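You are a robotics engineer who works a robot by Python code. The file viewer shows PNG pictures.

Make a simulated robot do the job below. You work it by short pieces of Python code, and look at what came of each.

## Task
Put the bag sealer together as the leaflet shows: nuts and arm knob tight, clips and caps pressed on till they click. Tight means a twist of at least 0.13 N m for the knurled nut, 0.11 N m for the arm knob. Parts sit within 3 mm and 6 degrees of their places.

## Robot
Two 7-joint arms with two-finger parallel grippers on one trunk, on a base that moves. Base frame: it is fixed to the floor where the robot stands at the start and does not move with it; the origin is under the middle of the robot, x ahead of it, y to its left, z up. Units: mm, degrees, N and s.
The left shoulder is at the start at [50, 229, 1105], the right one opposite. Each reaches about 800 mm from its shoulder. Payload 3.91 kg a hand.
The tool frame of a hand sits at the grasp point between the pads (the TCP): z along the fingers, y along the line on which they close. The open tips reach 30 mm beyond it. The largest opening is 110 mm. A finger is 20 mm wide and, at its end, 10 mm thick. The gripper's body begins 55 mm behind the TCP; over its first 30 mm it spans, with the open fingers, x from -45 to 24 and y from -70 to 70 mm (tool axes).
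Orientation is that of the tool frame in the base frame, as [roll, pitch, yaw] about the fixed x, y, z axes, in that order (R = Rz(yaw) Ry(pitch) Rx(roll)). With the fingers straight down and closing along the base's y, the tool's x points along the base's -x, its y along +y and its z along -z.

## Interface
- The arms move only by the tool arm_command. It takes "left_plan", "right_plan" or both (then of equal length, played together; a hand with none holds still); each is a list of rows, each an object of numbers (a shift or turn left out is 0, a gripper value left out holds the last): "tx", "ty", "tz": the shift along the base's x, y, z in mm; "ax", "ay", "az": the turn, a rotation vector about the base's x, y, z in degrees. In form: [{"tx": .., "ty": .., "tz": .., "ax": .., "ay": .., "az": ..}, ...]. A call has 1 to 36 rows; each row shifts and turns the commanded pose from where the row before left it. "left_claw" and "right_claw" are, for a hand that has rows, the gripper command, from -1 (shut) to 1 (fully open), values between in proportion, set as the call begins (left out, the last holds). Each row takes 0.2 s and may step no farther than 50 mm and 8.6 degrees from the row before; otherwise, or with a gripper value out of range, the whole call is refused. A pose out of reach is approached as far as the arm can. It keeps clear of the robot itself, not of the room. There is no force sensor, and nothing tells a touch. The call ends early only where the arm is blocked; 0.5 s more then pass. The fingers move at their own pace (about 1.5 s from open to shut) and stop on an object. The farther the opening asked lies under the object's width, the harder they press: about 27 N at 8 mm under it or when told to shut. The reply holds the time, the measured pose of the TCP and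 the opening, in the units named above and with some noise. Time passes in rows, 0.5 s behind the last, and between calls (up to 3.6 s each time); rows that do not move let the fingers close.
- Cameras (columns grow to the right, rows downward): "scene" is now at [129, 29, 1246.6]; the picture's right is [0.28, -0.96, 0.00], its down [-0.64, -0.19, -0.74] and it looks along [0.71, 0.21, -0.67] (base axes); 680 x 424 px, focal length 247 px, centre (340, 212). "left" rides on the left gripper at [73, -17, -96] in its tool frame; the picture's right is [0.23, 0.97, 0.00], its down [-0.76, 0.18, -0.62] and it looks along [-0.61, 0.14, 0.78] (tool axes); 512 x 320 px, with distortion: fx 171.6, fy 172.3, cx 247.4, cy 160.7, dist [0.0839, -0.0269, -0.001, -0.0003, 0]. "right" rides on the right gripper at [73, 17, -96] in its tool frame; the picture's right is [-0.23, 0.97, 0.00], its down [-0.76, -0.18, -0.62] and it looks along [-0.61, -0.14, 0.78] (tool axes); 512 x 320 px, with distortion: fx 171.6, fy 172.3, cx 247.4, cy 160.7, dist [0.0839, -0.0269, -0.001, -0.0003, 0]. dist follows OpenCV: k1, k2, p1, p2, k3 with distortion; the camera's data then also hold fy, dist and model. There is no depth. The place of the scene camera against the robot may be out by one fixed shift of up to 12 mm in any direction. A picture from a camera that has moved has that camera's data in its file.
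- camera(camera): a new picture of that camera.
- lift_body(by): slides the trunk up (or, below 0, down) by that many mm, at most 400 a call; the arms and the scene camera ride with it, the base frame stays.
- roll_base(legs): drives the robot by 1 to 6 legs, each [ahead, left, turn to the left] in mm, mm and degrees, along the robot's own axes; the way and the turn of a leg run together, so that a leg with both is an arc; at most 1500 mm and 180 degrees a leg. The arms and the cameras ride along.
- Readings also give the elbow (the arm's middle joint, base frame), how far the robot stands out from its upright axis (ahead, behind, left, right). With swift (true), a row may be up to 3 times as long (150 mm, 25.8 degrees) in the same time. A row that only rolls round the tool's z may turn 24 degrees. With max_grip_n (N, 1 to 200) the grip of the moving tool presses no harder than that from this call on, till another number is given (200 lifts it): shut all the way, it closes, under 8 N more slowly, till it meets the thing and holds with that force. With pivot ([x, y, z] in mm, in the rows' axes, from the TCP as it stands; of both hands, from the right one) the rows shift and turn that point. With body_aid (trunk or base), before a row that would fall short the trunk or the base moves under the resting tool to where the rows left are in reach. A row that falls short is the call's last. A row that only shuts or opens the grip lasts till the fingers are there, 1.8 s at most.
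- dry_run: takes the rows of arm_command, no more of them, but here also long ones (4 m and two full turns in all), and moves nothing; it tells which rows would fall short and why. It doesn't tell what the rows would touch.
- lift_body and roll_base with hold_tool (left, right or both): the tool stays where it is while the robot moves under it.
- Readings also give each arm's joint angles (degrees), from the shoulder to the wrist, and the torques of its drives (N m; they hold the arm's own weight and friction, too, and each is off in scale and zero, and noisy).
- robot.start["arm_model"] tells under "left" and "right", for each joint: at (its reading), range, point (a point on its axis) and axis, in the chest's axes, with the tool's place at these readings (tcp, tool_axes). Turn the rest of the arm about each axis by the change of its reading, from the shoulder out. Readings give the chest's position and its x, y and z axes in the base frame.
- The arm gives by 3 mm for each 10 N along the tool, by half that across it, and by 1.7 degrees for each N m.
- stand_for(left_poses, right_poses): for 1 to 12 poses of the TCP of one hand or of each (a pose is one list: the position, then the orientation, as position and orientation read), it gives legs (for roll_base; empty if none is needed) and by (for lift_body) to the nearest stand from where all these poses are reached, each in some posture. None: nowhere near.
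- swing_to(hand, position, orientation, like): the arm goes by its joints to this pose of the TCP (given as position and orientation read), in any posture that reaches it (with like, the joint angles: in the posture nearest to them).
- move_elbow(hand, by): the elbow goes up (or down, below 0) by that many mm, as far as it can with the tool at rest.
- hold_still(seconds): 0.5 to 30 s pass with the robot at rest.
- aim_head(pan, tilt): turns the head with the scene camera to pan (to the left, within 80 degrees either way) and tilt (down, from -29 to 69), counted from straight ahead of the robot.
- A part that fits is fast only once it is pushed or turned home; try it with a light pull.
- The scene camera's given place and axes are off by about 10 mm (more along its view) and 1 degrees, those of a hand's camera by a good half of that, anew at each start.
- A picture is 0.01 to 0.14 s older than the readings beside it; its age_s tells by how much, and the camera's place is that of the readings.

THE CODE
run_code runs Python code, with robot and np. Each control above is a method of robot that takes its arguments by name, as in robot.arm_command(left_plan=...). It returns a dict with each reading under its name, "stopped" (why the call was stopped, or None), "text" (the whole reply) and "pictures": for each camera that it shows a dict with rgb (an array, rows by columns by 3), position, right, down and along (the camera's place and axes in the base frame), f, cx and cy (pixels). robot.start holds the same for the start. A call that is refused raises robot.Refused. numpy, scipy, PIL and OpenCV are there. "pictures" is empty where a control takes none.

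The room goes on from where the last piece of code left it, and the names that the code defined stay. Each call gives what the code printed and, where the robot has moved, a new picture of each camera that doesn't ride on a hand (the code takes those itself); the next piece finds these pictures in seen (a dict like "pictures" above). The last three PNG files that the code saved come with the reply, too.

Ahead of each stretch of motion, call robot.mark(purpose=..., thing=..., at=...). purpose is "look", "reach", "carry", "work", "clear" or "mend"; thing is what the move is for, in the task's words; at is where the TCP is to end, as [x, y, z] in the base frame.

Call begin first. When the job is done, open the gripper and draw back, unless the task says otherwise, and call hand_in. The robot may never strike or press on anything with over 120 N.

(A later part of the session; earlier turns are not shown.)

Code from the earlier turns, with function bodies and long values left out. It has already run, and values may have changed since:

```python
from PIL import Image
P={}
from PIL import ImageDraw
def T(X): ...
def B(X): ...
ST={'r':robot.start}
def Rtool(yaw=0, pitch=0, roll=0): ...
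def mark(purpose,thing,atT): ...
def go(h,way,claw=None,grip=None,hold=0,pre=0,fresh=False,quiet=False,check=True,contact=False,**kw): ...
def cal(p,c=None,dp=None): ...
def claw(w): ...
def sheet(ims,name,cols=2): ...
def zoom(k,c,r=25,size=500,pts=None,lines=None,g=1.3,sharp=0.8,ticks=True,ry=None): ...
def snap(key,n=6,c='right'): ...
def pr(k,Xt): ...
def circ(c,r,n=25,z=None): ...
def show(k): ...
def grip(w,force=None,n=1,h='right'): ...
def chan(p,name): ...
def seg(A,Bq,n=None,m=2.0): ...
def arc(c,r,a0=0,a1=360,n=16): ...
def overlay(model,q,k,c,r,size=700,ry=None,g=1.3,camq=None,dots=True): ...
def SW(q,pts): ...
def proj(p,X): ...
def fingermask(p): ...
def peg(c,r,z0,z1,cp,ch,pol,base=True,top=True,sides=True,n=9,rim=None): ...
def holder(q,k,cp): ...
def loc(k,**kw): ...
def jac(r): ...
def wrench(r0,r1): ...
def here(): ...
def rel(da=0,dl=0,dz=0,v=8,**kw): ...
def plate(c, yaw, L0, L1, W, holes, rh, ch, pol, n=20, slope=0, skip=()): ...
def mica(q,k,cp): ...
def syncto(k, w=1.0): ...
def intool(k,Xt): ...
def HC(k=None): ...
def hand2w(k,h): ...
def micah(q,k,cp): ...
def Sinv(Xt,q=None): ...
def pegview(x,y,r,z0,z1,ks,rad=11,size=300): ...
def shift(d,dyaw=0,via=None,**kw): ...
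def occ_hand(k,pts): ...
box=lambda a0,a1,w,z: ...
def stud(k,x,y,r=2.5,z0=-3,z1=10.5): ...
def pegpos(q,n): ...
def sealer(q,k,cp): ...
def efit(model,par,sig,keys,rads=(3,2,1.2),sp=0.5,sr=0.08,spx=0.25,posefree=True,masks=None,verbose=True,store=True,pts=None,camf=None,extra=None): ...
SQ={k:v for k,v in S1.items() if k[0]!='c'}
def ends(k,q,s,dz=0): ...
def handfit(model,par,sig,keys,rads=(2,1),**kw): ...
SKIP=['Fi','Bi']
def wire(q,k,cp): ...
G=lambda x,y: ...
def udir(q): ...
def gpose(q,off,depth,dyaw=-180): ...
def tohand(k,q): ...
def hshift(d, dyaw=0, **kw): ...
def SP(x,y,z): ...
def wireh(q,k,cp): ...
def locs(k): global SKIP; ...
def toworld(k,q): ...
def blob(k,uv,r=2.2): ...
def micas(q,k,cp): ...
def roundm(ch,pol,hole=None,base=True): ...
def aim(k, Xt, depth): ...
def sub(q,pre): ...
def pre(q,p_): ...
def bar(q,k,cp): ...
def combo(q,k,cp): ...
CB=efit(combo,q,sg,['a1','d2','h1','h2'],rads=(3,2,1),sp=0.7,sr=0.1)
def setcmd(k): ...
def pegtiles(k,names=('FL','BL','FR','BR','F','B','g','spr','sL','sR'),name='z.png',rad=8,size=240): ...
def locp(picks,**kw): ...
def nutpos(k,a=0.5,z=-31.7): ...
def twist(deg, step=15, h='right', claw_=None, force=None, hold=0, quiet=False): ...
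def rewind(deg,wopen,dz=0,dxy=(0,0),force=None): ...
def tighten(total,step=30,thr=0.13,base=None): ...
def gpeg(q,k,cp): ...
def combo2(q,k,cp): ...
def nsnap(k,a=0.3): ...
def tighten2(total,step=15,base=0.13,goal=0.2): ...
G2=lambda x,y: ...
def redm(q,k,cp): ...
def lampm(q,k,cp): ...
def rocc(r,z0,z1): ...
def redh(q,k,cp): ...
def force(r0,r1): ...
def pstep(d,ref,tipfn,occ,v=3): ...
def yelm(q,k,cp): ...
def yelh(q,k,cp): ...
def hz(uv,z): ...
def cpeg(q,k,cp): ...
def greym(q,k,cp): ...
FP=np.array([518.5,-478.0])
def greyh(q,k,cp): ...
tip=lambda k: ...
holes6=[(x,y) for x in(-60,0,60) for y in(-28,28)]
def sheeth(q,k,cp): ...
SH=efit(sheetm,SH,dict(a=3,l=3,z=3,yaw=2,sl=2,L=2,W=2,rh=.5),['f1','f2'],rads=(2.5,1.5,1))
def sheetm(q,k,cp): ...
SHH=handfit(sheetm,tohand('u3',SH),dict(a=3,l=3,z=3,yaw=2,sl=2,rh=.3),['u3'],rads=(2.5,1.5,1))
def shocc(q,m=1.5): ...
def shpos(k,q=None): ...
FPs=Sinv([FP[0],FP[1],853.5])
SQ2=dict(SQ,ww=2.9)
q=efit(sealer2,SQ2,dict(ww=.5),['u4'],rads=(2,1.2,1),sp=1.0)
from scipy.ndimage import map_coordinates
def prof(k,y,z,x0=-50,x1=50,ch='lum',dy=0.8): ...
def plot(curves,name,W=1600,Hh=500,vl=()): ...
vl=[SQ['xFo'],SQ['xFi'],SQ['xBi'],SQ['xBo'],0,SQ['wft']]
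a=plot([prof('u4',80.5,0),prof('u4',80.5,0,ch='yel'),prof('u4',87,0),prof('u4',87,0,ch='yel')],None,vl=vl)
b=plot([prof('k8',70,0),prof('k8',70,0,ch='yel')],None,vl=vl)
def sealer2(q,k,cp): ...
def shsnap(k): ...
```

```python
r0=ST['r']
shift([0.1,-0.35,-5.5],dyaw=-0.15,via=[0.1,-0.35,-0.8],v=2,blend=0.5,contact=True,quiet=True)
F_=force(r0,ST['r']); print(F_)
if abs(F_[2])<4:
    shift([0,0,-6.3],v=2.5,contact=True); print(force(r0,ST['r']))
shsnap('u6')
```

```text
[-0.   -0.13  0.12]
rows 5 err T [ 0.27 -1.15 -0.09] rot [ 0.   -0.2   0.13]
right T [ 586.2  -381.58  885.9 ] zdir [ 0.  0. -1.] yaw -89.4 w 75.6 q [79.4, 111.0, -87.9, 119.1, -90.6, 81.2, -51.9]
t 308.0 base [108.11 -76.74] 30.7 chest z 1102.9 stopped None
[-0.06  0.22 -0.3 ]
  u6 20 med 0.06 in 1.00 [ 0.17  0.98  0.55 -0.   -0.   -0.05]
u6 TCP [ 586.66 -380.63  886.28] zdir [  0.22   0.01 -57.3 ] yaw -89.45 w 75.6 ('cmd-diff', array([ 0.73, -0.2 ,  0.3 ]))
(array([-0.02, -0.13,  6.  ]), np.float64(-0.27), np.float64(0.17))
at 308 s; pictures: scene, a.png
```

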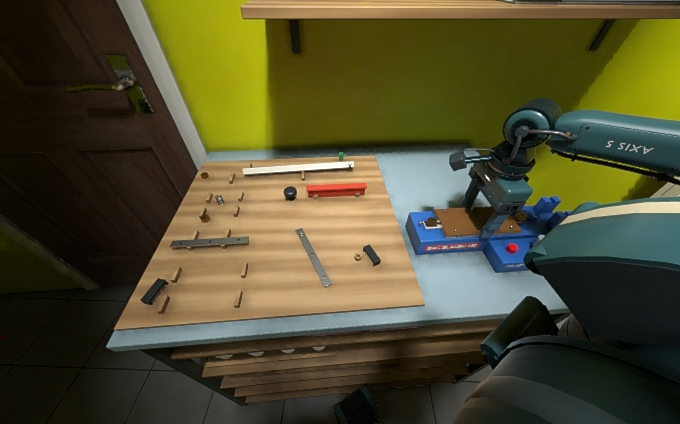

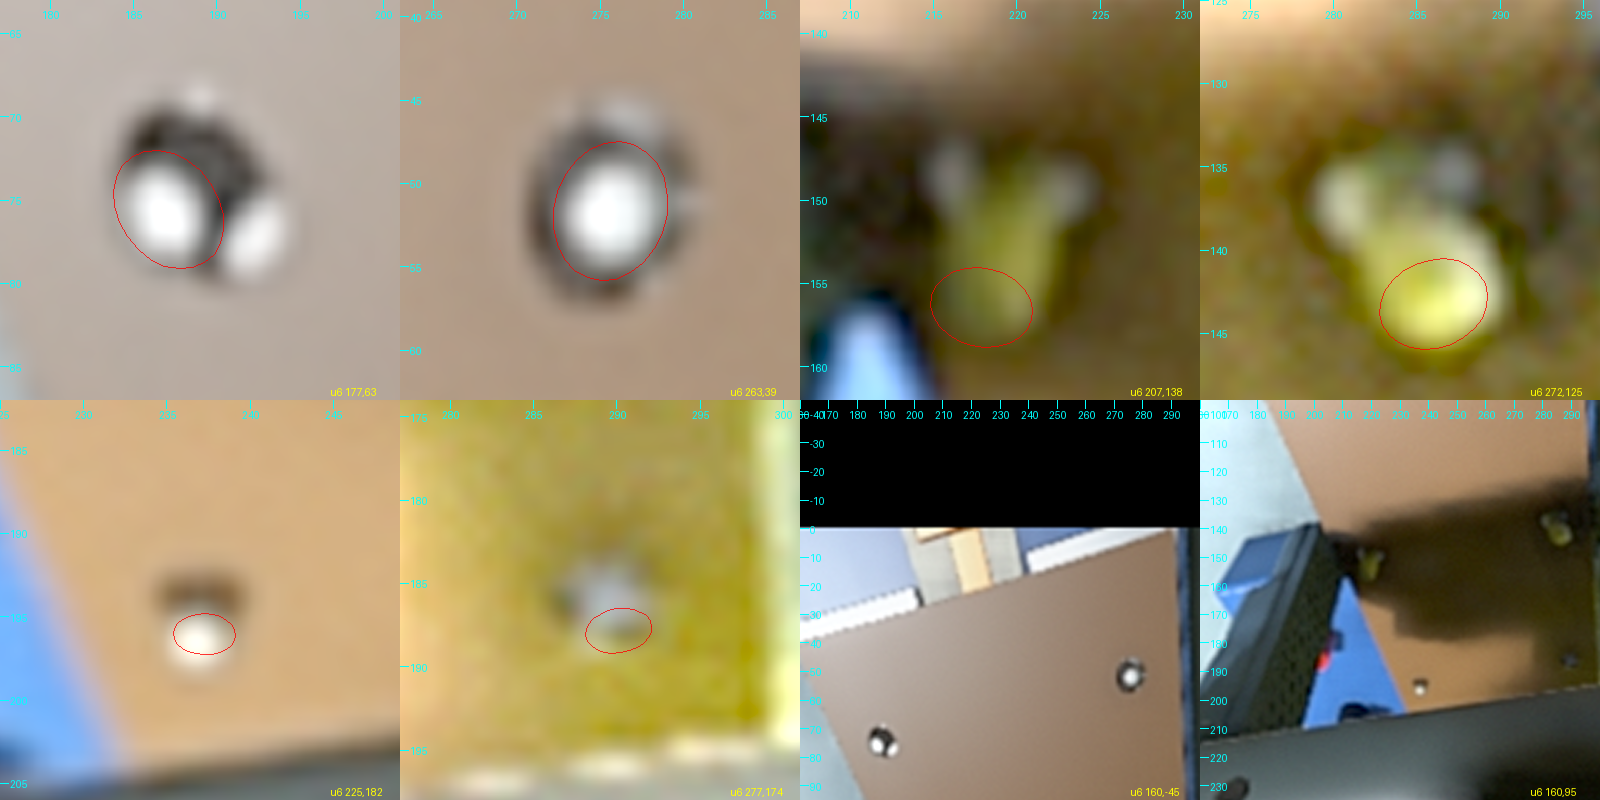

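```python
mark('clear','brown sheet',here())
grip(86,n=2)
snap('u7'); P['u7']['occ']=shocc(SHH,1.0); efit(sealer2,SQ,{},['u7'],rads=(2.5,1.2,1),sp=1.0); show('u7')
SW1=dict(SH,a=SQ['a'],l=SQ['l'],z=SQ['z']+1,yaw=90+SQ['yaw'],sl=0,rh=2.9)
P['u7']['sch']=('blue',-1); P['u7']['holes']=[]; oc=P['u7'].pop('occ')
S3=efit(sheetm,SW1,dict(a=2,l=2,z=4,yaw=1,sl=2),['u7'],posefree=False,rads=(3,1.5,1)); print(Sinv([S3['a'],S3['l'],S3['z']]))
sheet([overlay(sheetm,S3,'u7',(240,105),130,size=1500,ry=105,g=1.5)],'a.png',1)
```

```text
w 85.6 t 308.8 tq [2.03, 1.91, 8.11, -1.21, 0.06, 0.04, 0.11] None
  u7 16 med 0.10 in 1.00 [ 0.23  1.    0.64 -0.   -0.   -0.04]
u7 TCP [ 586.74 -380.65  886.33] zdir [  0.21   0.01 -57.3 ] yaw -89.43 w 85.6 ('cmd-diff', array([ 0.81, -0.22,  0.34]))
a=587.57(0.05) l=-383.35(0.12) z=861.76(0.16) yaw=91.21(0.05) sl=-2.33(0.18)
  u7 41 med 0.24 in 0.78 
[ 0.86 -0.13  6.48]
at 309 s; pictures: scene, a.png
```

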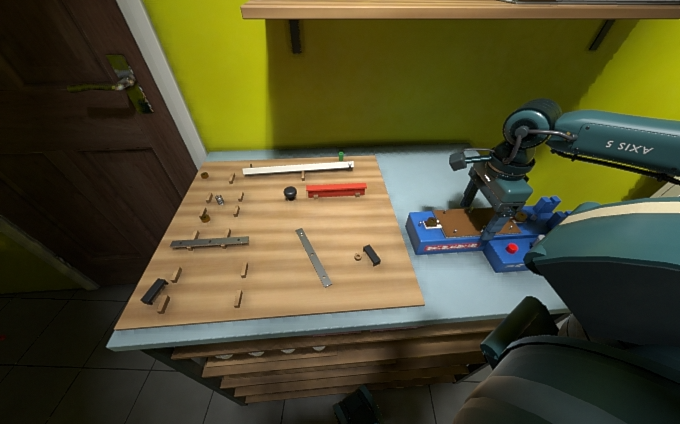

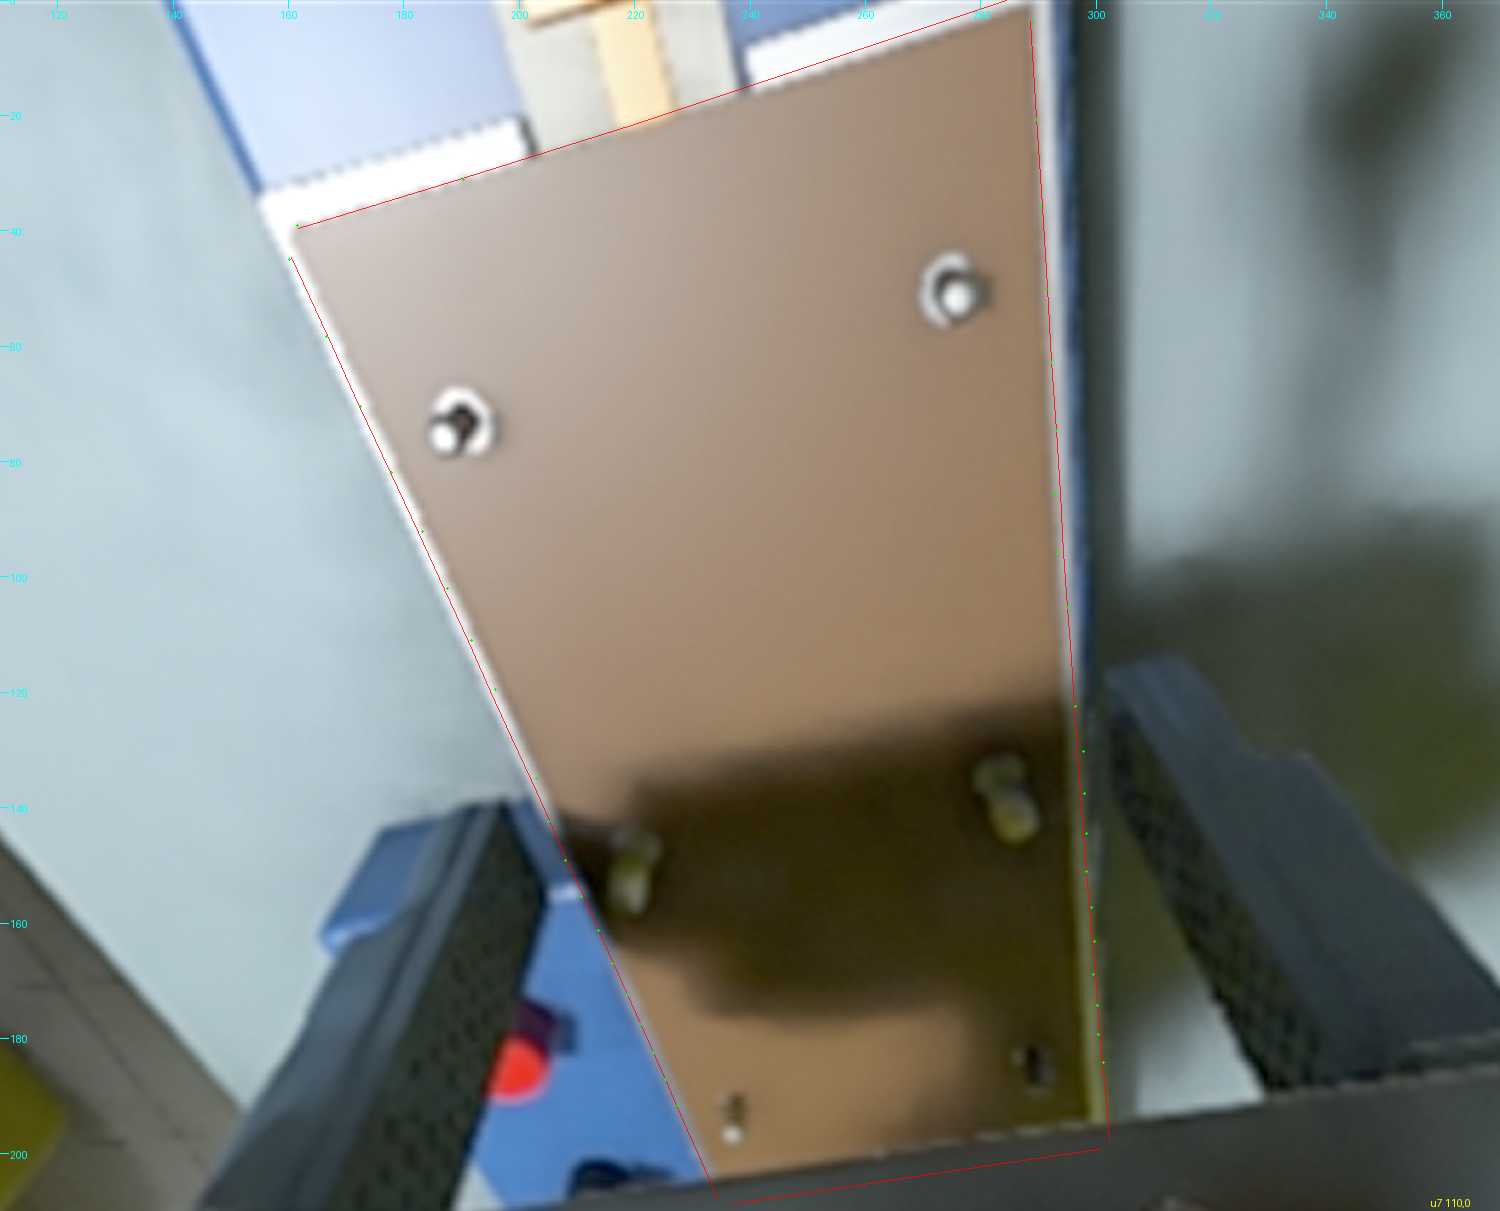

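```python
P['u7']['sch']=('red',1); P['u7']['lholes']=holes6
S3=efit(sheetm,SW1,dict(a=1,l=1,z=2,yaw=.5,sl=1,rh=.4),['u7'],posefree=False,rads=(1.5,1)); print(Sinv([S3['a'],S3['l'],S3['z']]))
a=overlay(sheetm,S3,'u7',(240,105),110,size=1000,ry=105,g=1.5)
B1={k[2:]:v for k,v in CB.items() if k.startswith('b_')}; print(B1)
snap('s11',6,'scene')
b=overlay(bar,B1,'s11',pr('s11',[[B1['a'],B1['l'],810]])[0],45,size=900,dots=False)
sheet([a,b],'a.png',2)
```

```text
a=586.86(0.04) l=-383.34(0.06) z=858.56(0.16) yaw=90.38(0.05) sl=-0.52(0.21) rh=3.25(0.04)
  u7 73 med 0.27 in 0.64 
[ 0.14 -0.11  3.27]
{'a': np.float64(553.6679180609872), 'l': np.float64(-28.276457618449022), 'z': np.float64(809.291466778067), 'yaw': np.float64(22.931968539153452), 'L': np.float64(80.93178305841724), 'W': np.float64(17.039602807439508), 'rh': np.float64(2.4260440789342055), 'sl': 0}
at 309 s; pictures: a.png
```

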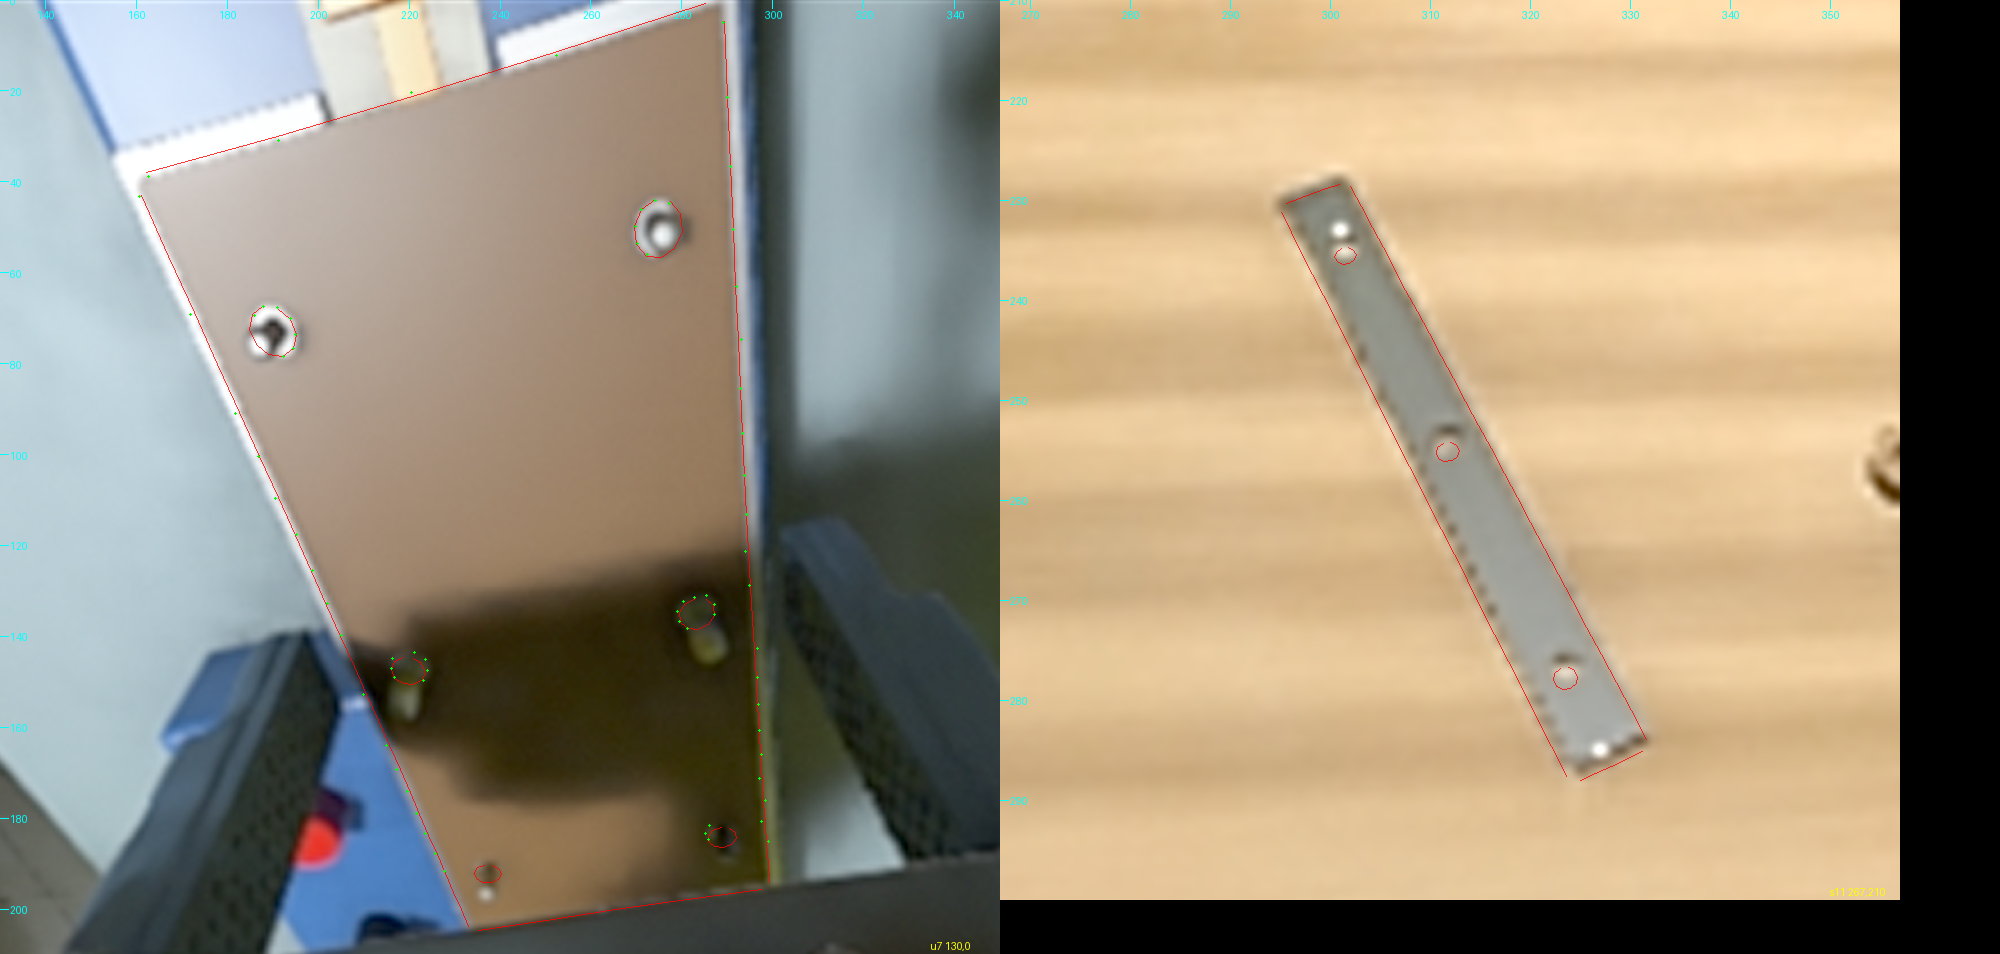

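```python
P['u7']['sch']=('lum',-1); P['u7']['lholes']=[(60,-28),(60,28)]; P['u7']['sskip']=(3,)
S3=efit(sheetm,SW1,dict(a=1,l=1,z=2,yaw=.5,sl=.5,rh=.4),['u7'],posefree=False,rads=(1.2,1)); print(Sinv([S3['a'],S3['l'],S3['z']]))
Xg=np.array([B1['a'],B1['l'],838.4])+3*udir(B1); Rg=Rtool(B1['yaw']-180)
mark('reach','clamp bar',Xg)
h0=here()
go('right',[(B(h0+[0,0,42]),None,22)],claw=claw(86),quiet=True) if False else None
go('right',[(B(h0+[0,0,45]),None,25),(B(Xg+[0,-60,85]),Rg,40),(B(Xg+[0,0,35]),Rg,25)],hold=1,blend=30,w=8,claw=claw(86))
snap('v1'); show('v1')
B1a=efit(bar,B1,dict(a=3,l=3,z=3,yaw=2,L=1,W=1,rh=.4),['v1'],posefree=False,rads=(3,1.5,1))
sheet([overlay(bar,B1a,'v1',(250,115),110,size=1300,ry=105,g=1.5)],'a.png',1)
```

```text
a=586.92(0.04) l=-383.47(0.05) z=857.38(0.13) yaw=90.43(0.04) sl=0.13(0.14) rh=3.16(0.05)
  u7 58 med 0.09 in 0.98 
[ 0.21 -0.24  2.09]
rows 17 err T [-1.01 -0.62 -1.  ] rot [0.   0.   0.07]
right T [555.42 -27.72 872.4 ] zdir [-0.  0. -1.] yaw -157.0 w 85.6 q [77.8, 48.6, -84.3, 114.2, -98.8, 90.1, 72.8]
t 312.5 base [108.11 -76.74] 30.7 chest z 1110.9 stopped None
v1 TCP [555.09 -27.17 873.05] zdir [  0.02   0.02 -57.3 ] yaw -157.00 w 85.6 ('cmd-diff', array([-1.34, -0.06, -0.35]))
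a=554.30(0.36) l=-27.21(0.11) z=812.08(0.64) yaw=22.95(0.10) L=80.79(0.37) W=17.05(0.14) rh=2.39(0.09)
  v1 56 med 0.16 in 0.91
at 313 s; pictures: scene, a.png
```

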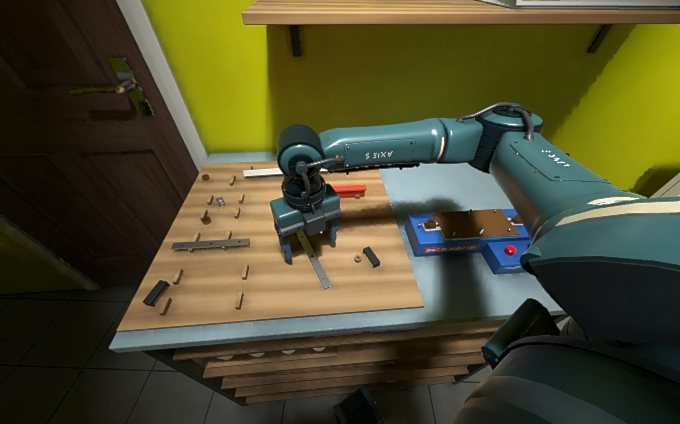

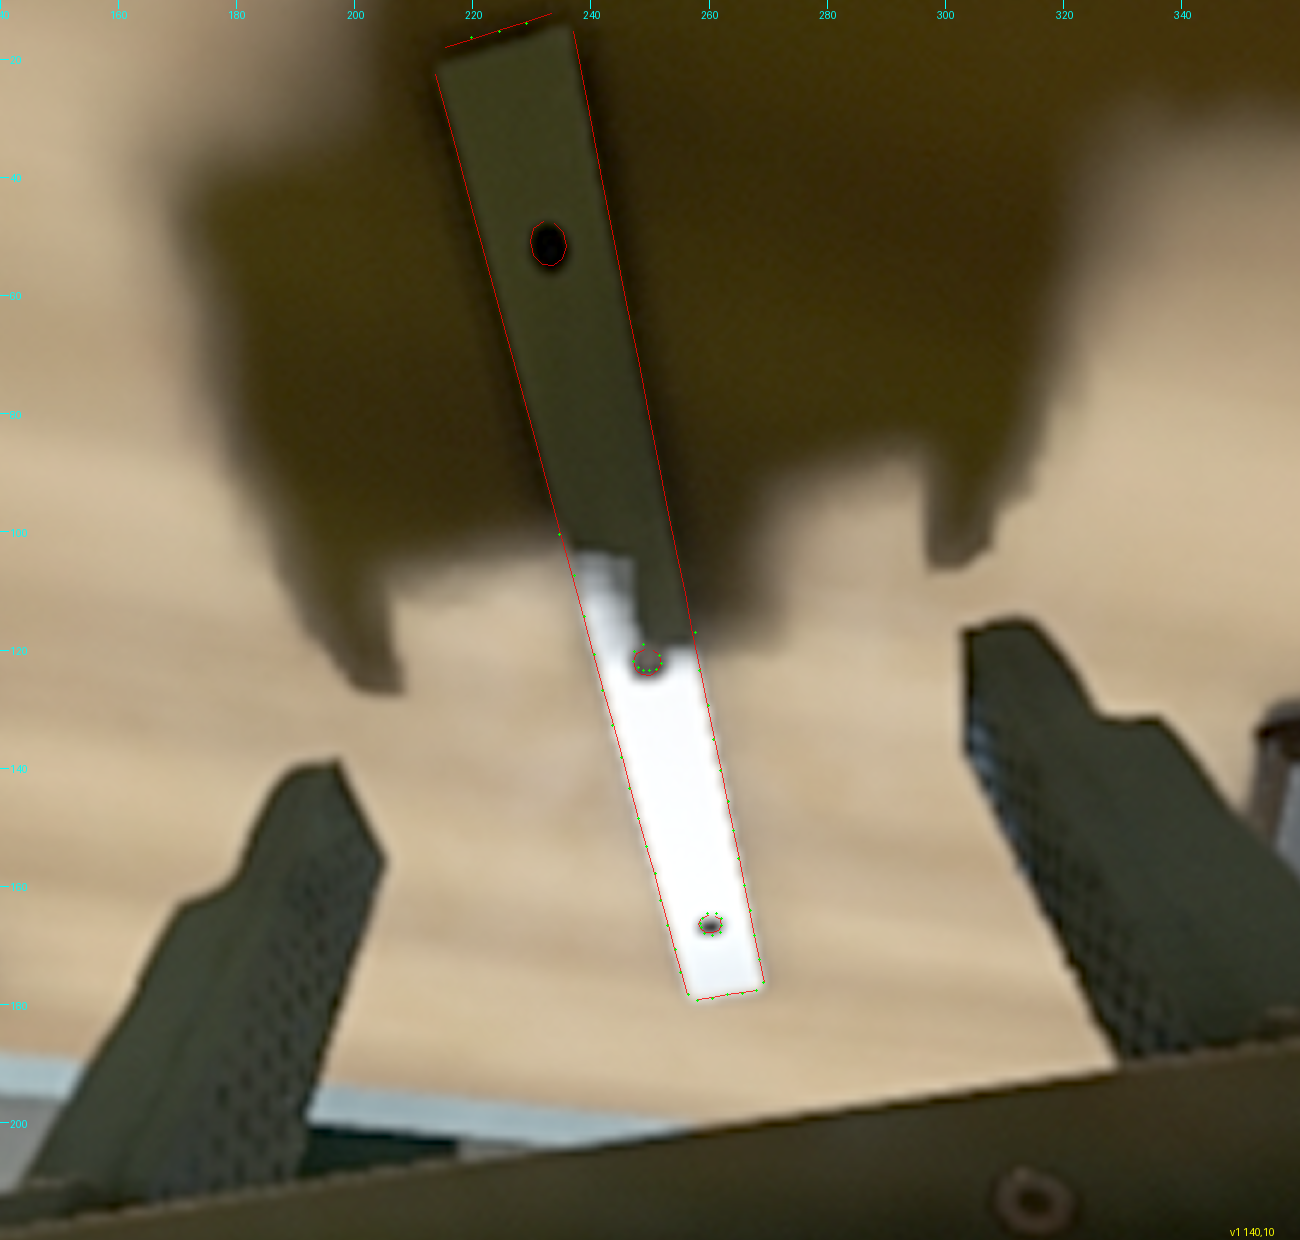

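```python
def bar2(q,k,cp):
    ch,pol=P[k].get('bch',('lum',1)); pl=lambda holes,ch,pol,skip:plate([q['a'],q['l'],q['z']],q['yaw'],-q['L'],q['L'],q['W'],holes,q['rh'],ch,pol,n=24,slope=q['sl'],skip=skip)
    return pl([],ch,pol,P[k].get('bskip',()))+pl(P[k].get('bholes',[(-60,0),(0,0),(60,0)]),'lum',P[k].get('hpol',1),(0,1,2,3))
B1a.update(L=80,W=17,rh=2.8)
B1a=efit(bar2,B1a,dict(a=3,l=3,z=3,yaw=2,W=1,rh=.4),['v1'],posefree=False,rads=(2,1.2,1))
Xg=np.array([B1a['a'],B1a['l'],838.6])+4*udir(B1a)
r0=ST['r']
go('right',[(B(Xg+[0.8,0,0]),Rtool(B1a['yaw']-180),9)],claw=claw(28),hold=1,contact=True)
print(force(r0,ST['r']))
snap('v2'); show('v2')
B1b=efit(bar2,B1a,dict(a=3,l=3,z=3,yaw=2),['v2'],posefree=False,rads=(2,1.2,1)); print(tohand('v2',B1b))
sheet([overlay(bar2,B1b,'v2',(250,110),110,size=1200,ry=105,g=1.8)],'a.png',1)
```

```text
a=553.82(0.05) l=-27.27(0.04) z=812.20(0.17) yaw=22.90(0.04) W=16.28(0.08) rh=2.67(0.05)
  v1 84 med 0.12 in 0.96 
rows 7 err T [ 0.8  -0.75  0.1 ] rot [-0.13  0.05  0.1 ]
right T [559.11 -26.46 838.7 ] zdir [-0. -0. -1.] yaw -157.0 w 33.2 q [74.2, 47.8, -86.2, 112.0, -102.7, 86.7, 71.7]
t 314.4 base [108.11 -76.74] 30.7 chest z 1110.9 stopped None
[-0.37 -0.25  0.75]
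v2 TCP [558.28 -26.35 838.21] zdir [ -0.04  -0.1  -57.3 ] yaw -156.96 w 33.2 ('cmd-diff', array([-0.03, -0.65, -0.39]))
a=554.48(0.04) l=-28.03(0.04) z=811.59(0.16) yaw=22.84(0.04)
  v2 72 med 0.09 in 0.89 
{'a': np.float64(4.116705923356047), 'l': np.float64(0.021463678726121784), 'z': np.float64(-26.62168038544646), 'yaw': np.float64(179.7997654240843), 'L': 80, 'W': np.float64(16.276246451328632), 'rh': np.float64(2.672874624614183), 'sl': np.float64(0.07942241941616232)}
at 314 s; pictures: scene, a.png
```

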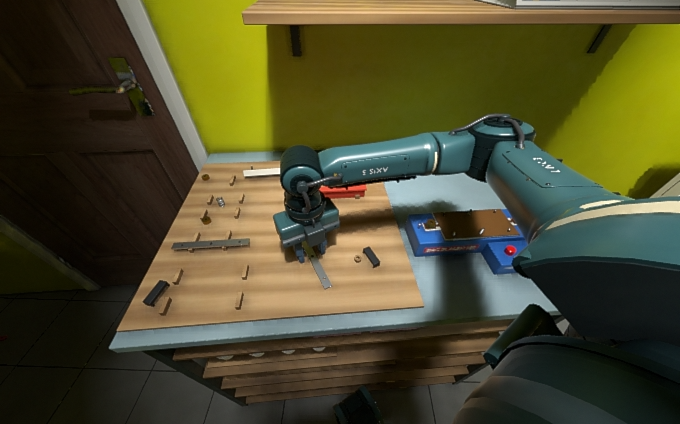

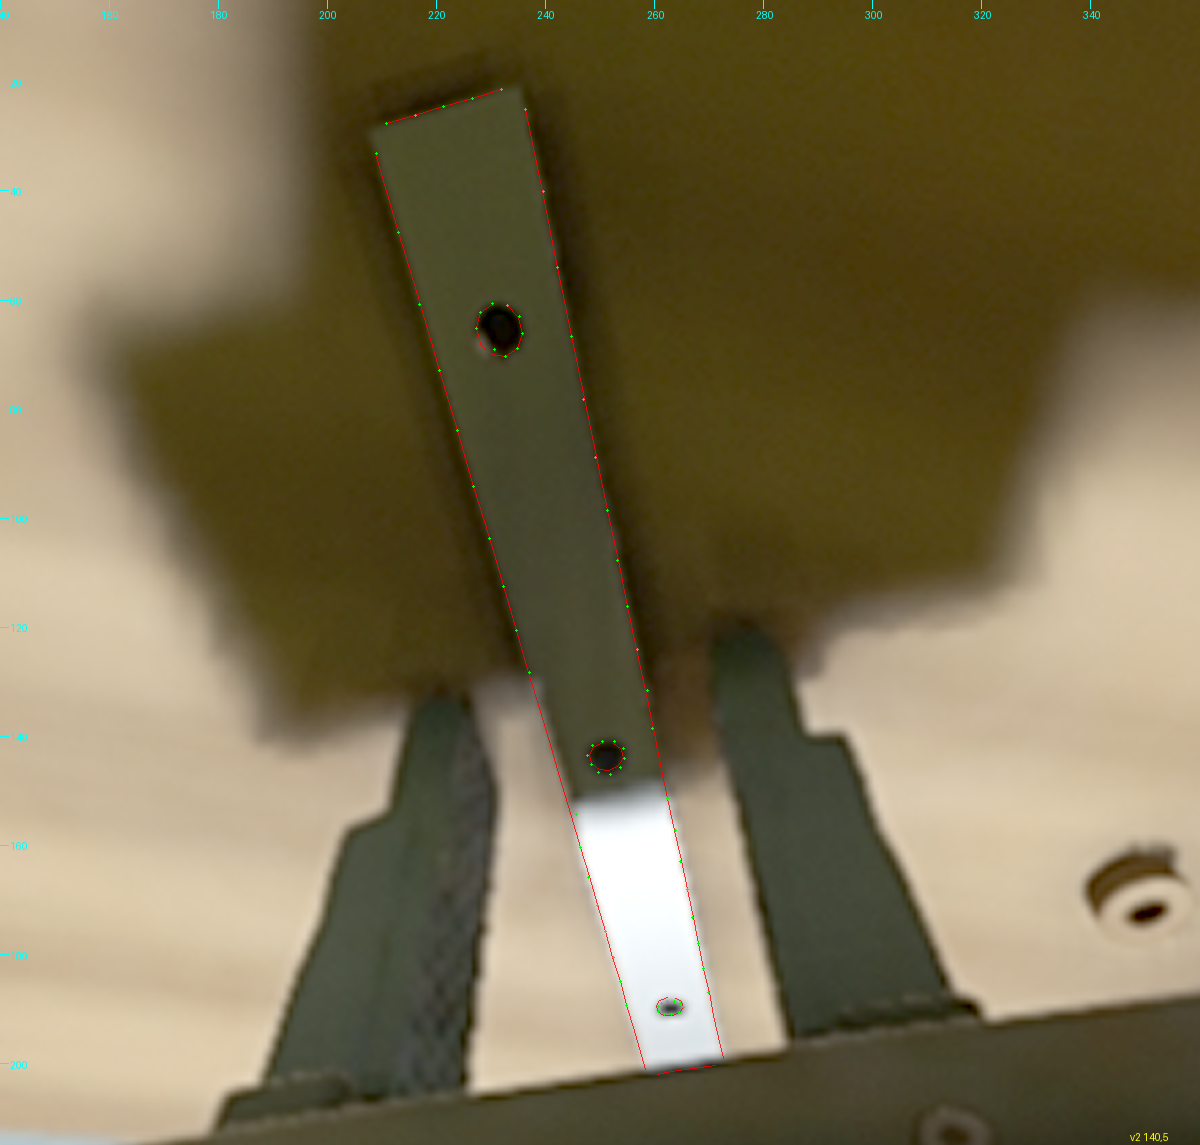

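```python
grip(0,20)
snap('v3'); show('v3')
BH=handfit(bar2,tohand('v3',B1b),dict(a=2,l=2,z=2,yaw=2,sl=1),['v3'],rads=(2,1.2,1))
Xs=SP(28,BH['a'],25-BH['z']); Rs_=Rtool(SQ['yaw']+90-BH['yaw']-0.2); print(Xs)
mark('carry','clamp bar',SP(28,BH['a'],32))
h0=here()
go('right',[(B(h0+[0,0,45]),None,18),(B([590,-170,930]),Rs_,36),(B(Xs+[0,25,18]),Rs_,36),(B(Xs+[-0.8,0.3,0]),Rs_,14)],hold=1,blend=25,w=8)
snap('v4'); show('v4')
BH2=handfit(bar2,BH,dict(a=2,l=2,z=2,yaw=2,sl=1),['v4'],rads=(2,1.2,1))
sheet([overlay(bar2,BH2,'v4',(240,105),120,size=1400,ry=105,g=1.5,camq=HC())],'a.png',1)
```

```text
w 16.0 t 315.4 tq [12.93, 0.82, 8.7, -0.19, 0.07, 0.01, 0.11] None
v3 TCP [558.28 -26.34 838.25] zdir [ -0.04  -0.1  -57.3 ] yaw -156.97 w 16.0 ('cmd-diff', array([-0.03, -0.63, -0.35]))
a=4.17(0.04) l=-0.07(0.06) z=-26.61(0.22) yaw=179.90(0.06) sl=-0.22(0.24)
  v3 54 med 0.12 in 0.91 
[ 614.67 -378.76  906.89]
rows 22 err T [-0.5  -1.07  0.61] rot [ 0.   -0.2  -0.12]
right T [ 613.36 -379.53  907.5 ] zdir [ 0.  0. -1.] yaw -89.6 w 16.0 q [78.3, 106.9, -83.4, 113.5, -88.9, 84.3, -53.1]
t 319.9 base [108.11 -76.74] 30.7 chest z 1108.8 stopped None
v4 TCP [ 612.7  -379.75  907.01] zdir [  0.22  -0.05 -57.3 ] yaw -89.55 w 16.0 ('cmd-diff', array([-1.17, -1.29,  0.12]))
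a=4.40(0.05) l=-0.14(0.08) z=-26.88(0.26) yaw=179.89(0.08) sl=-0.07(0.25)
  v4 45 med 0.17 in 0.89
at 320 s; pictures: scene, a.png
```

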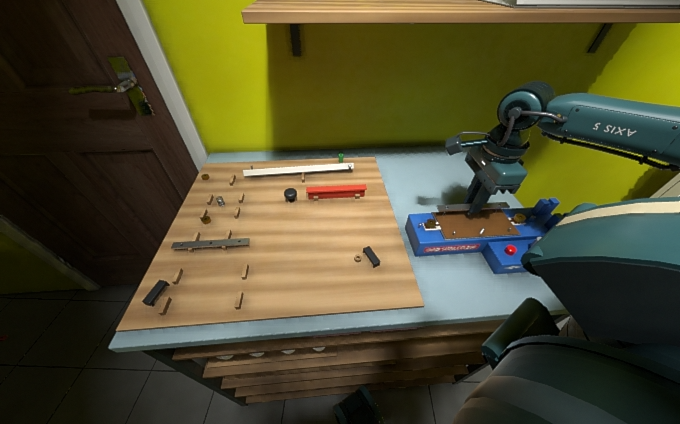

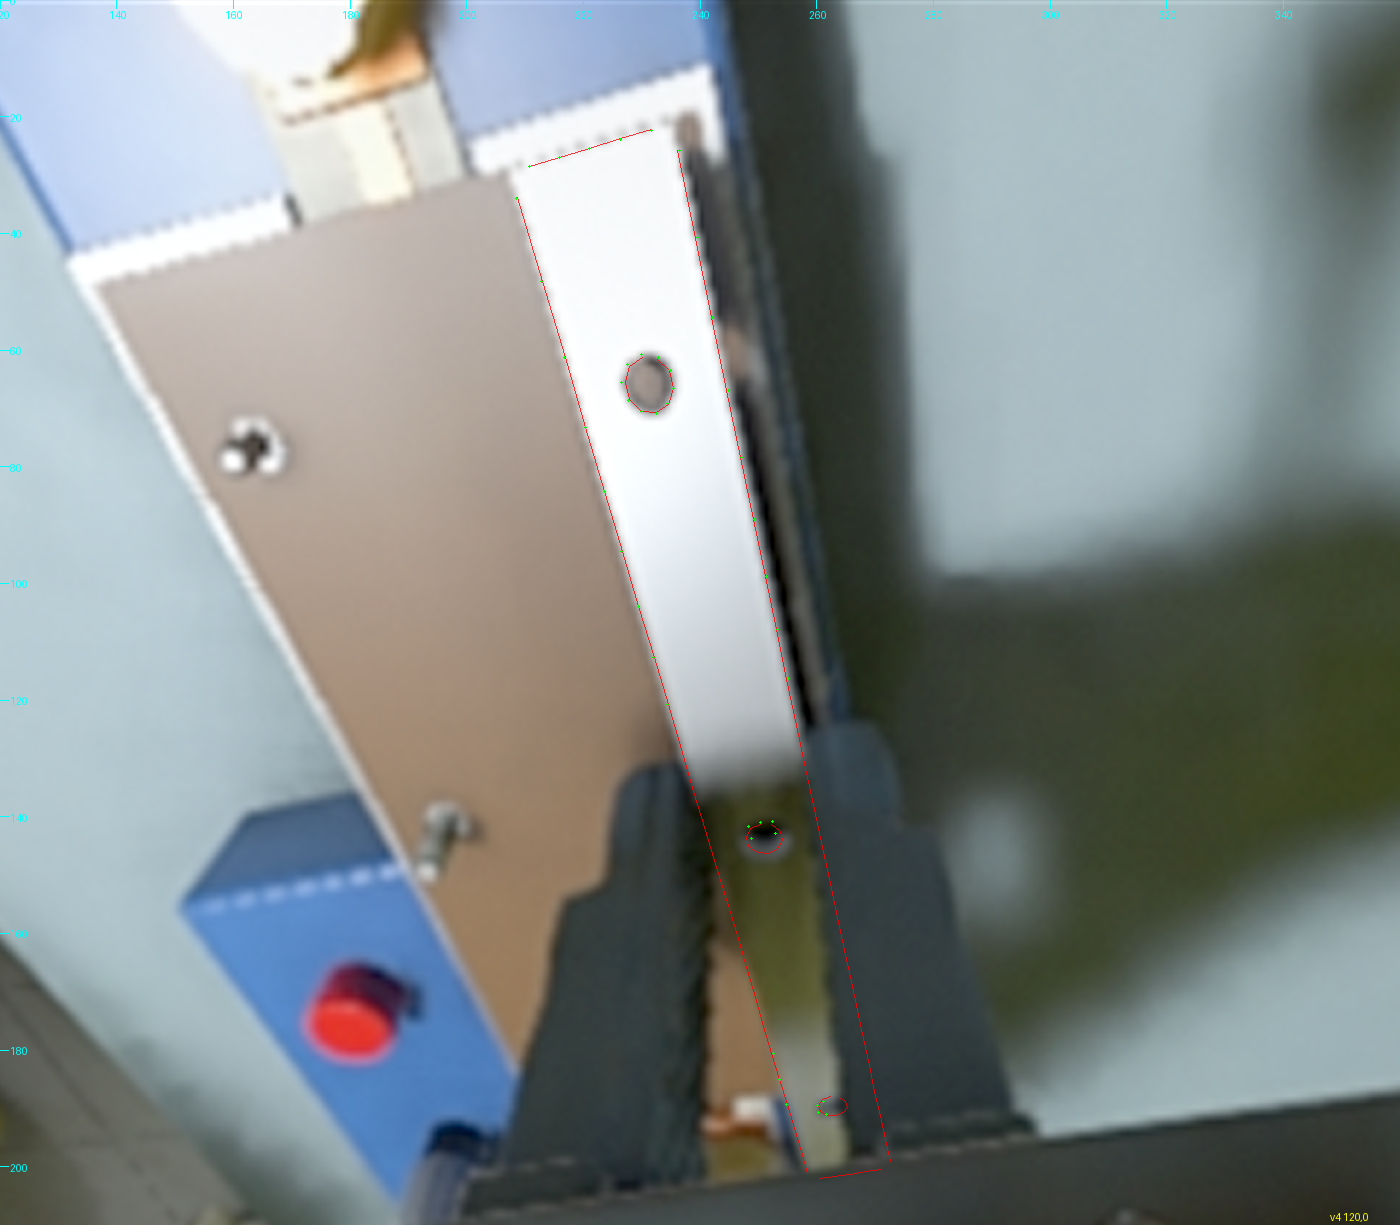

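```python
BH={k:(BH[k]+BH2[k])/2 for k in BH}
def bpos(k,x0):
    w=toworld(k,BH); c=Sinv([w['a'],w['l'],w['z']])-[x0,0,0]; return c,round((w['yaw']-90-SQ['yaw']+90)%180-90,2),round(w['sl'],2)
def bsnap(k,x0,new=True):
    if new: snap(k)
    P[k]['occ']=shocc(BH,2.5); efit(sealer2,SQ,{},[k],rads=(2.5,1.2,1),sp=1.0); show(k); o=bpos(k,x0); print(o)
    ims=[zoom(k,proj(HC(),B(np.array([[BH['a']-x,BH['l'],BH['z']]])))[0],12,400,g=1.8,lines=[pr(k,circ(SP(x0,x,zt),r))]) for x,zt,r in((60,9,1.3),(0,16,2),(-60,9,1.3))]
    ims+=[zoom(k,pr(k,[SP(-x0,x,zt)])[0],12,400,g=1.3,lines=[pr(k,circ(SP(-x0,x,zt),r))]) for x,zt,r in((60,9,1.3),(0,16,2))]
    sheet(ims+[overlay(sealer2,SQ,k,(230,105),105,400)],'a.png',3); return o
o=bsnap('v4',28,False)
```

```text
v4 72 med 0.16 in 0.86 [ 1.21  1.31  0.24 -0.16 -0.   -0.08]
v4 TCP [ 614.12 -379.25  907.46] zdir [  0.16  -0.2  -57.3 ] yaw -89.64 w 16.0 ('cmd-diff', array([ 0.25, -0.79,  0.56]))
(array([-0.6 , -0.69, 25.44]), np.float64(-0.36), np.float64(-0.34))
at 320 s; pictures: a.png
```

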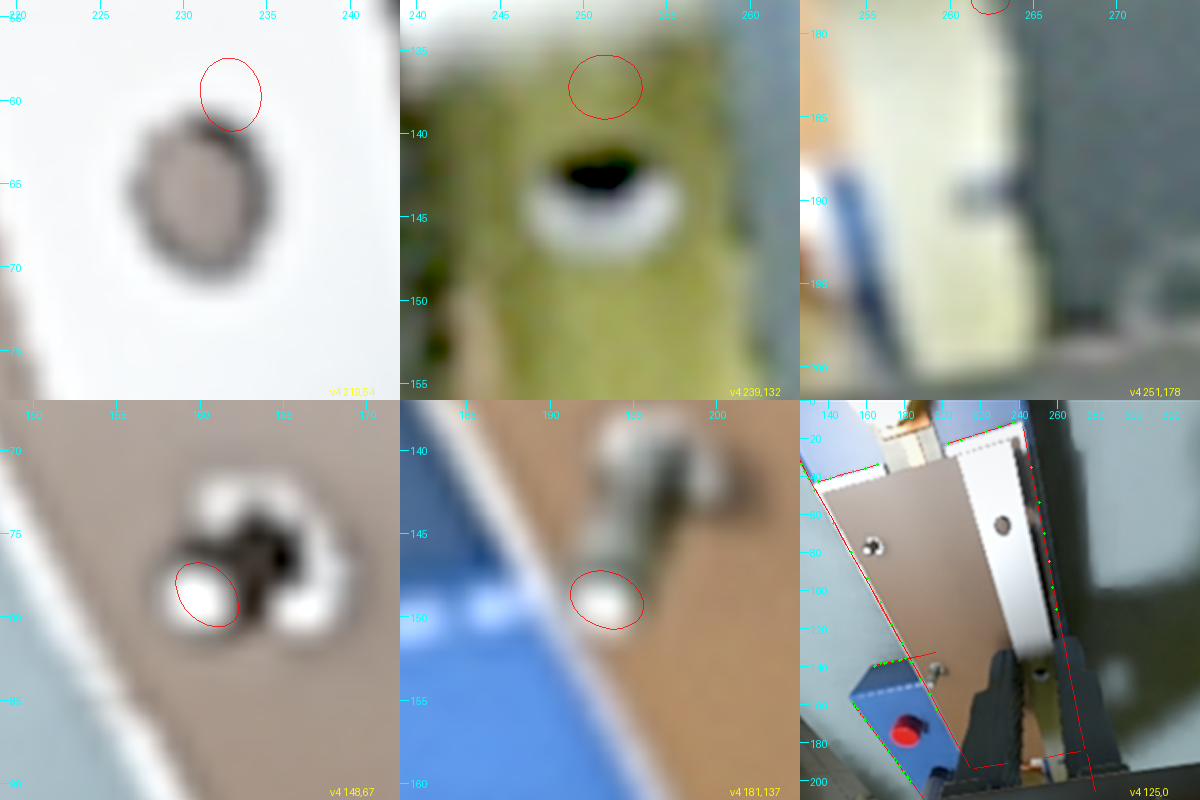

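```python
SKIP+=['Fo','Bo']
o=bsnap('v4',28,False)
shift([-o[0][0],-o[0][1],-5.3],dyaw=-o[1]*0.8,v=3,hold=1)
o=bsnap('v5',28)
```

```text
v4 54 med 0.11 in 1.00 [ 1.68  1.22  1.03 -0.06  0.01 -0.12]
v4 TCP [ 614.52 -379.35  908.12] zdir [  0.19  -0.11 -57.3 ] yaw -89.67 w 16.0 ('cmd-diff', array([ 0.65, -0.89,  1.23]))
(array([-0.19, -0.75, 26.1 ]), np.float64(-0.39), np.float64(-0.25))
rows 5 err T [ 0.7  -1.33  0.51] rot [-0.2  -0.2   0.07]
right T [ 614.77 -379.04  902.1 ] zdir [ 0. -0. -1.] yaw -89.1 w 16.0 q [77.8, 106.4, -84.0, 113.3, -89.3, 83.4, -53.3]
t 321.1 base [108.11 -76.74] 30.7 chest z 1108.8 stopped None
  v5 48 med 0.13 in 0.96 [ 0.25  1.43  0.76 -0.05  0.04 -0.15]
v5 TCP [ 615.22 -378.08  902.31] zdir [  0.17  -0.21 -57.3 ] yaw -89.22 w 16.0 ('cmd-diff', array([ 1.15, -0.37,  0.72]))
(array([ 0.54,  0.46, 20.3 ]), np.float64(0.06), np.float64(-0.35))
at 321 s; pictures: scene, a.png
```

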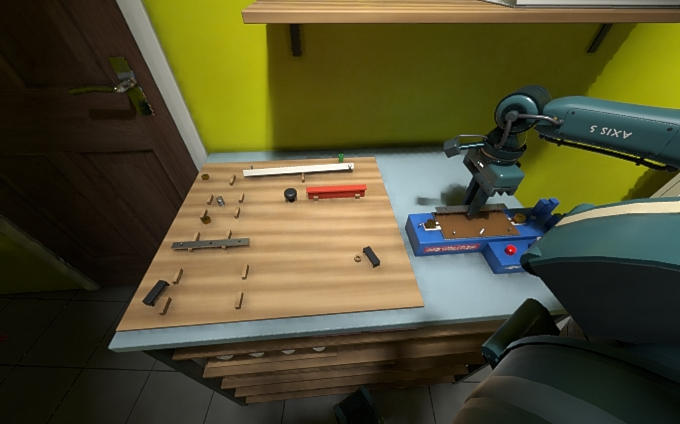

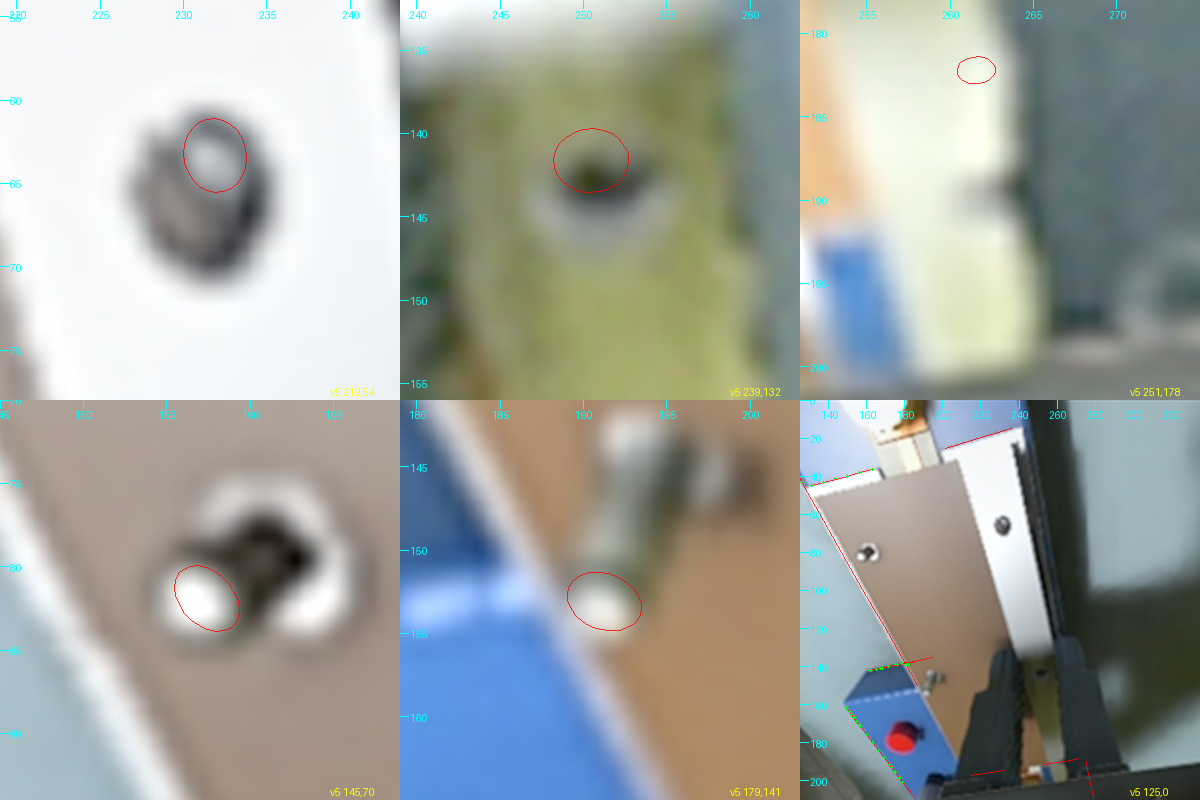

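```python
r0=ST['r']
shift([-0.45,-0.4,-7],via=[-0.45,-0.4,-0.8],v=2.2,blend=0.5,contact=True,quiet=True)
F_=force(r0,ST['r']); print(F_)
if abs(F_[2])<4:
    shift([0,0,-7.9],v=2.5,contact=True); print(force(r0,ST['r']))
o=bsnap('v6',28)
```

```text
[ 0.19 -0.18 -0.36]
rows 5 err T [ 1.13 -0.48  0.91] rot [-0.2  -0.2   0.07]
right T [ 614.74 -378.59  887.6 ] zdir [ 0. -0. -1.] yaw -89.1 w 16.0 q [76.6, 106.2, -85.7, 113.2, -90.2, 80.6, -53.2]
t 323.6 base [108.11 -76.74] 30.7 chest z 1108.9 stopped None
[ 0.14  0.68 -2.14]
  v6 42 med 0.12 in 0.93 [ 0.1   0.63  0.91 -0.09  0.04 -0.14]
v6 TCP [ 614.73 -378.34  888.23] zdir [  0.13  -0.21 -57.3 ] yaw -89.22 w 16.0 ('cmd-diff', array([ 1.11, -0.23,  1.53]))
(array([0.03, 0.21, 6.21]), np.float64(0.06), np.float64(-0.36))
at 324 s; pictures: scene, a.png
```

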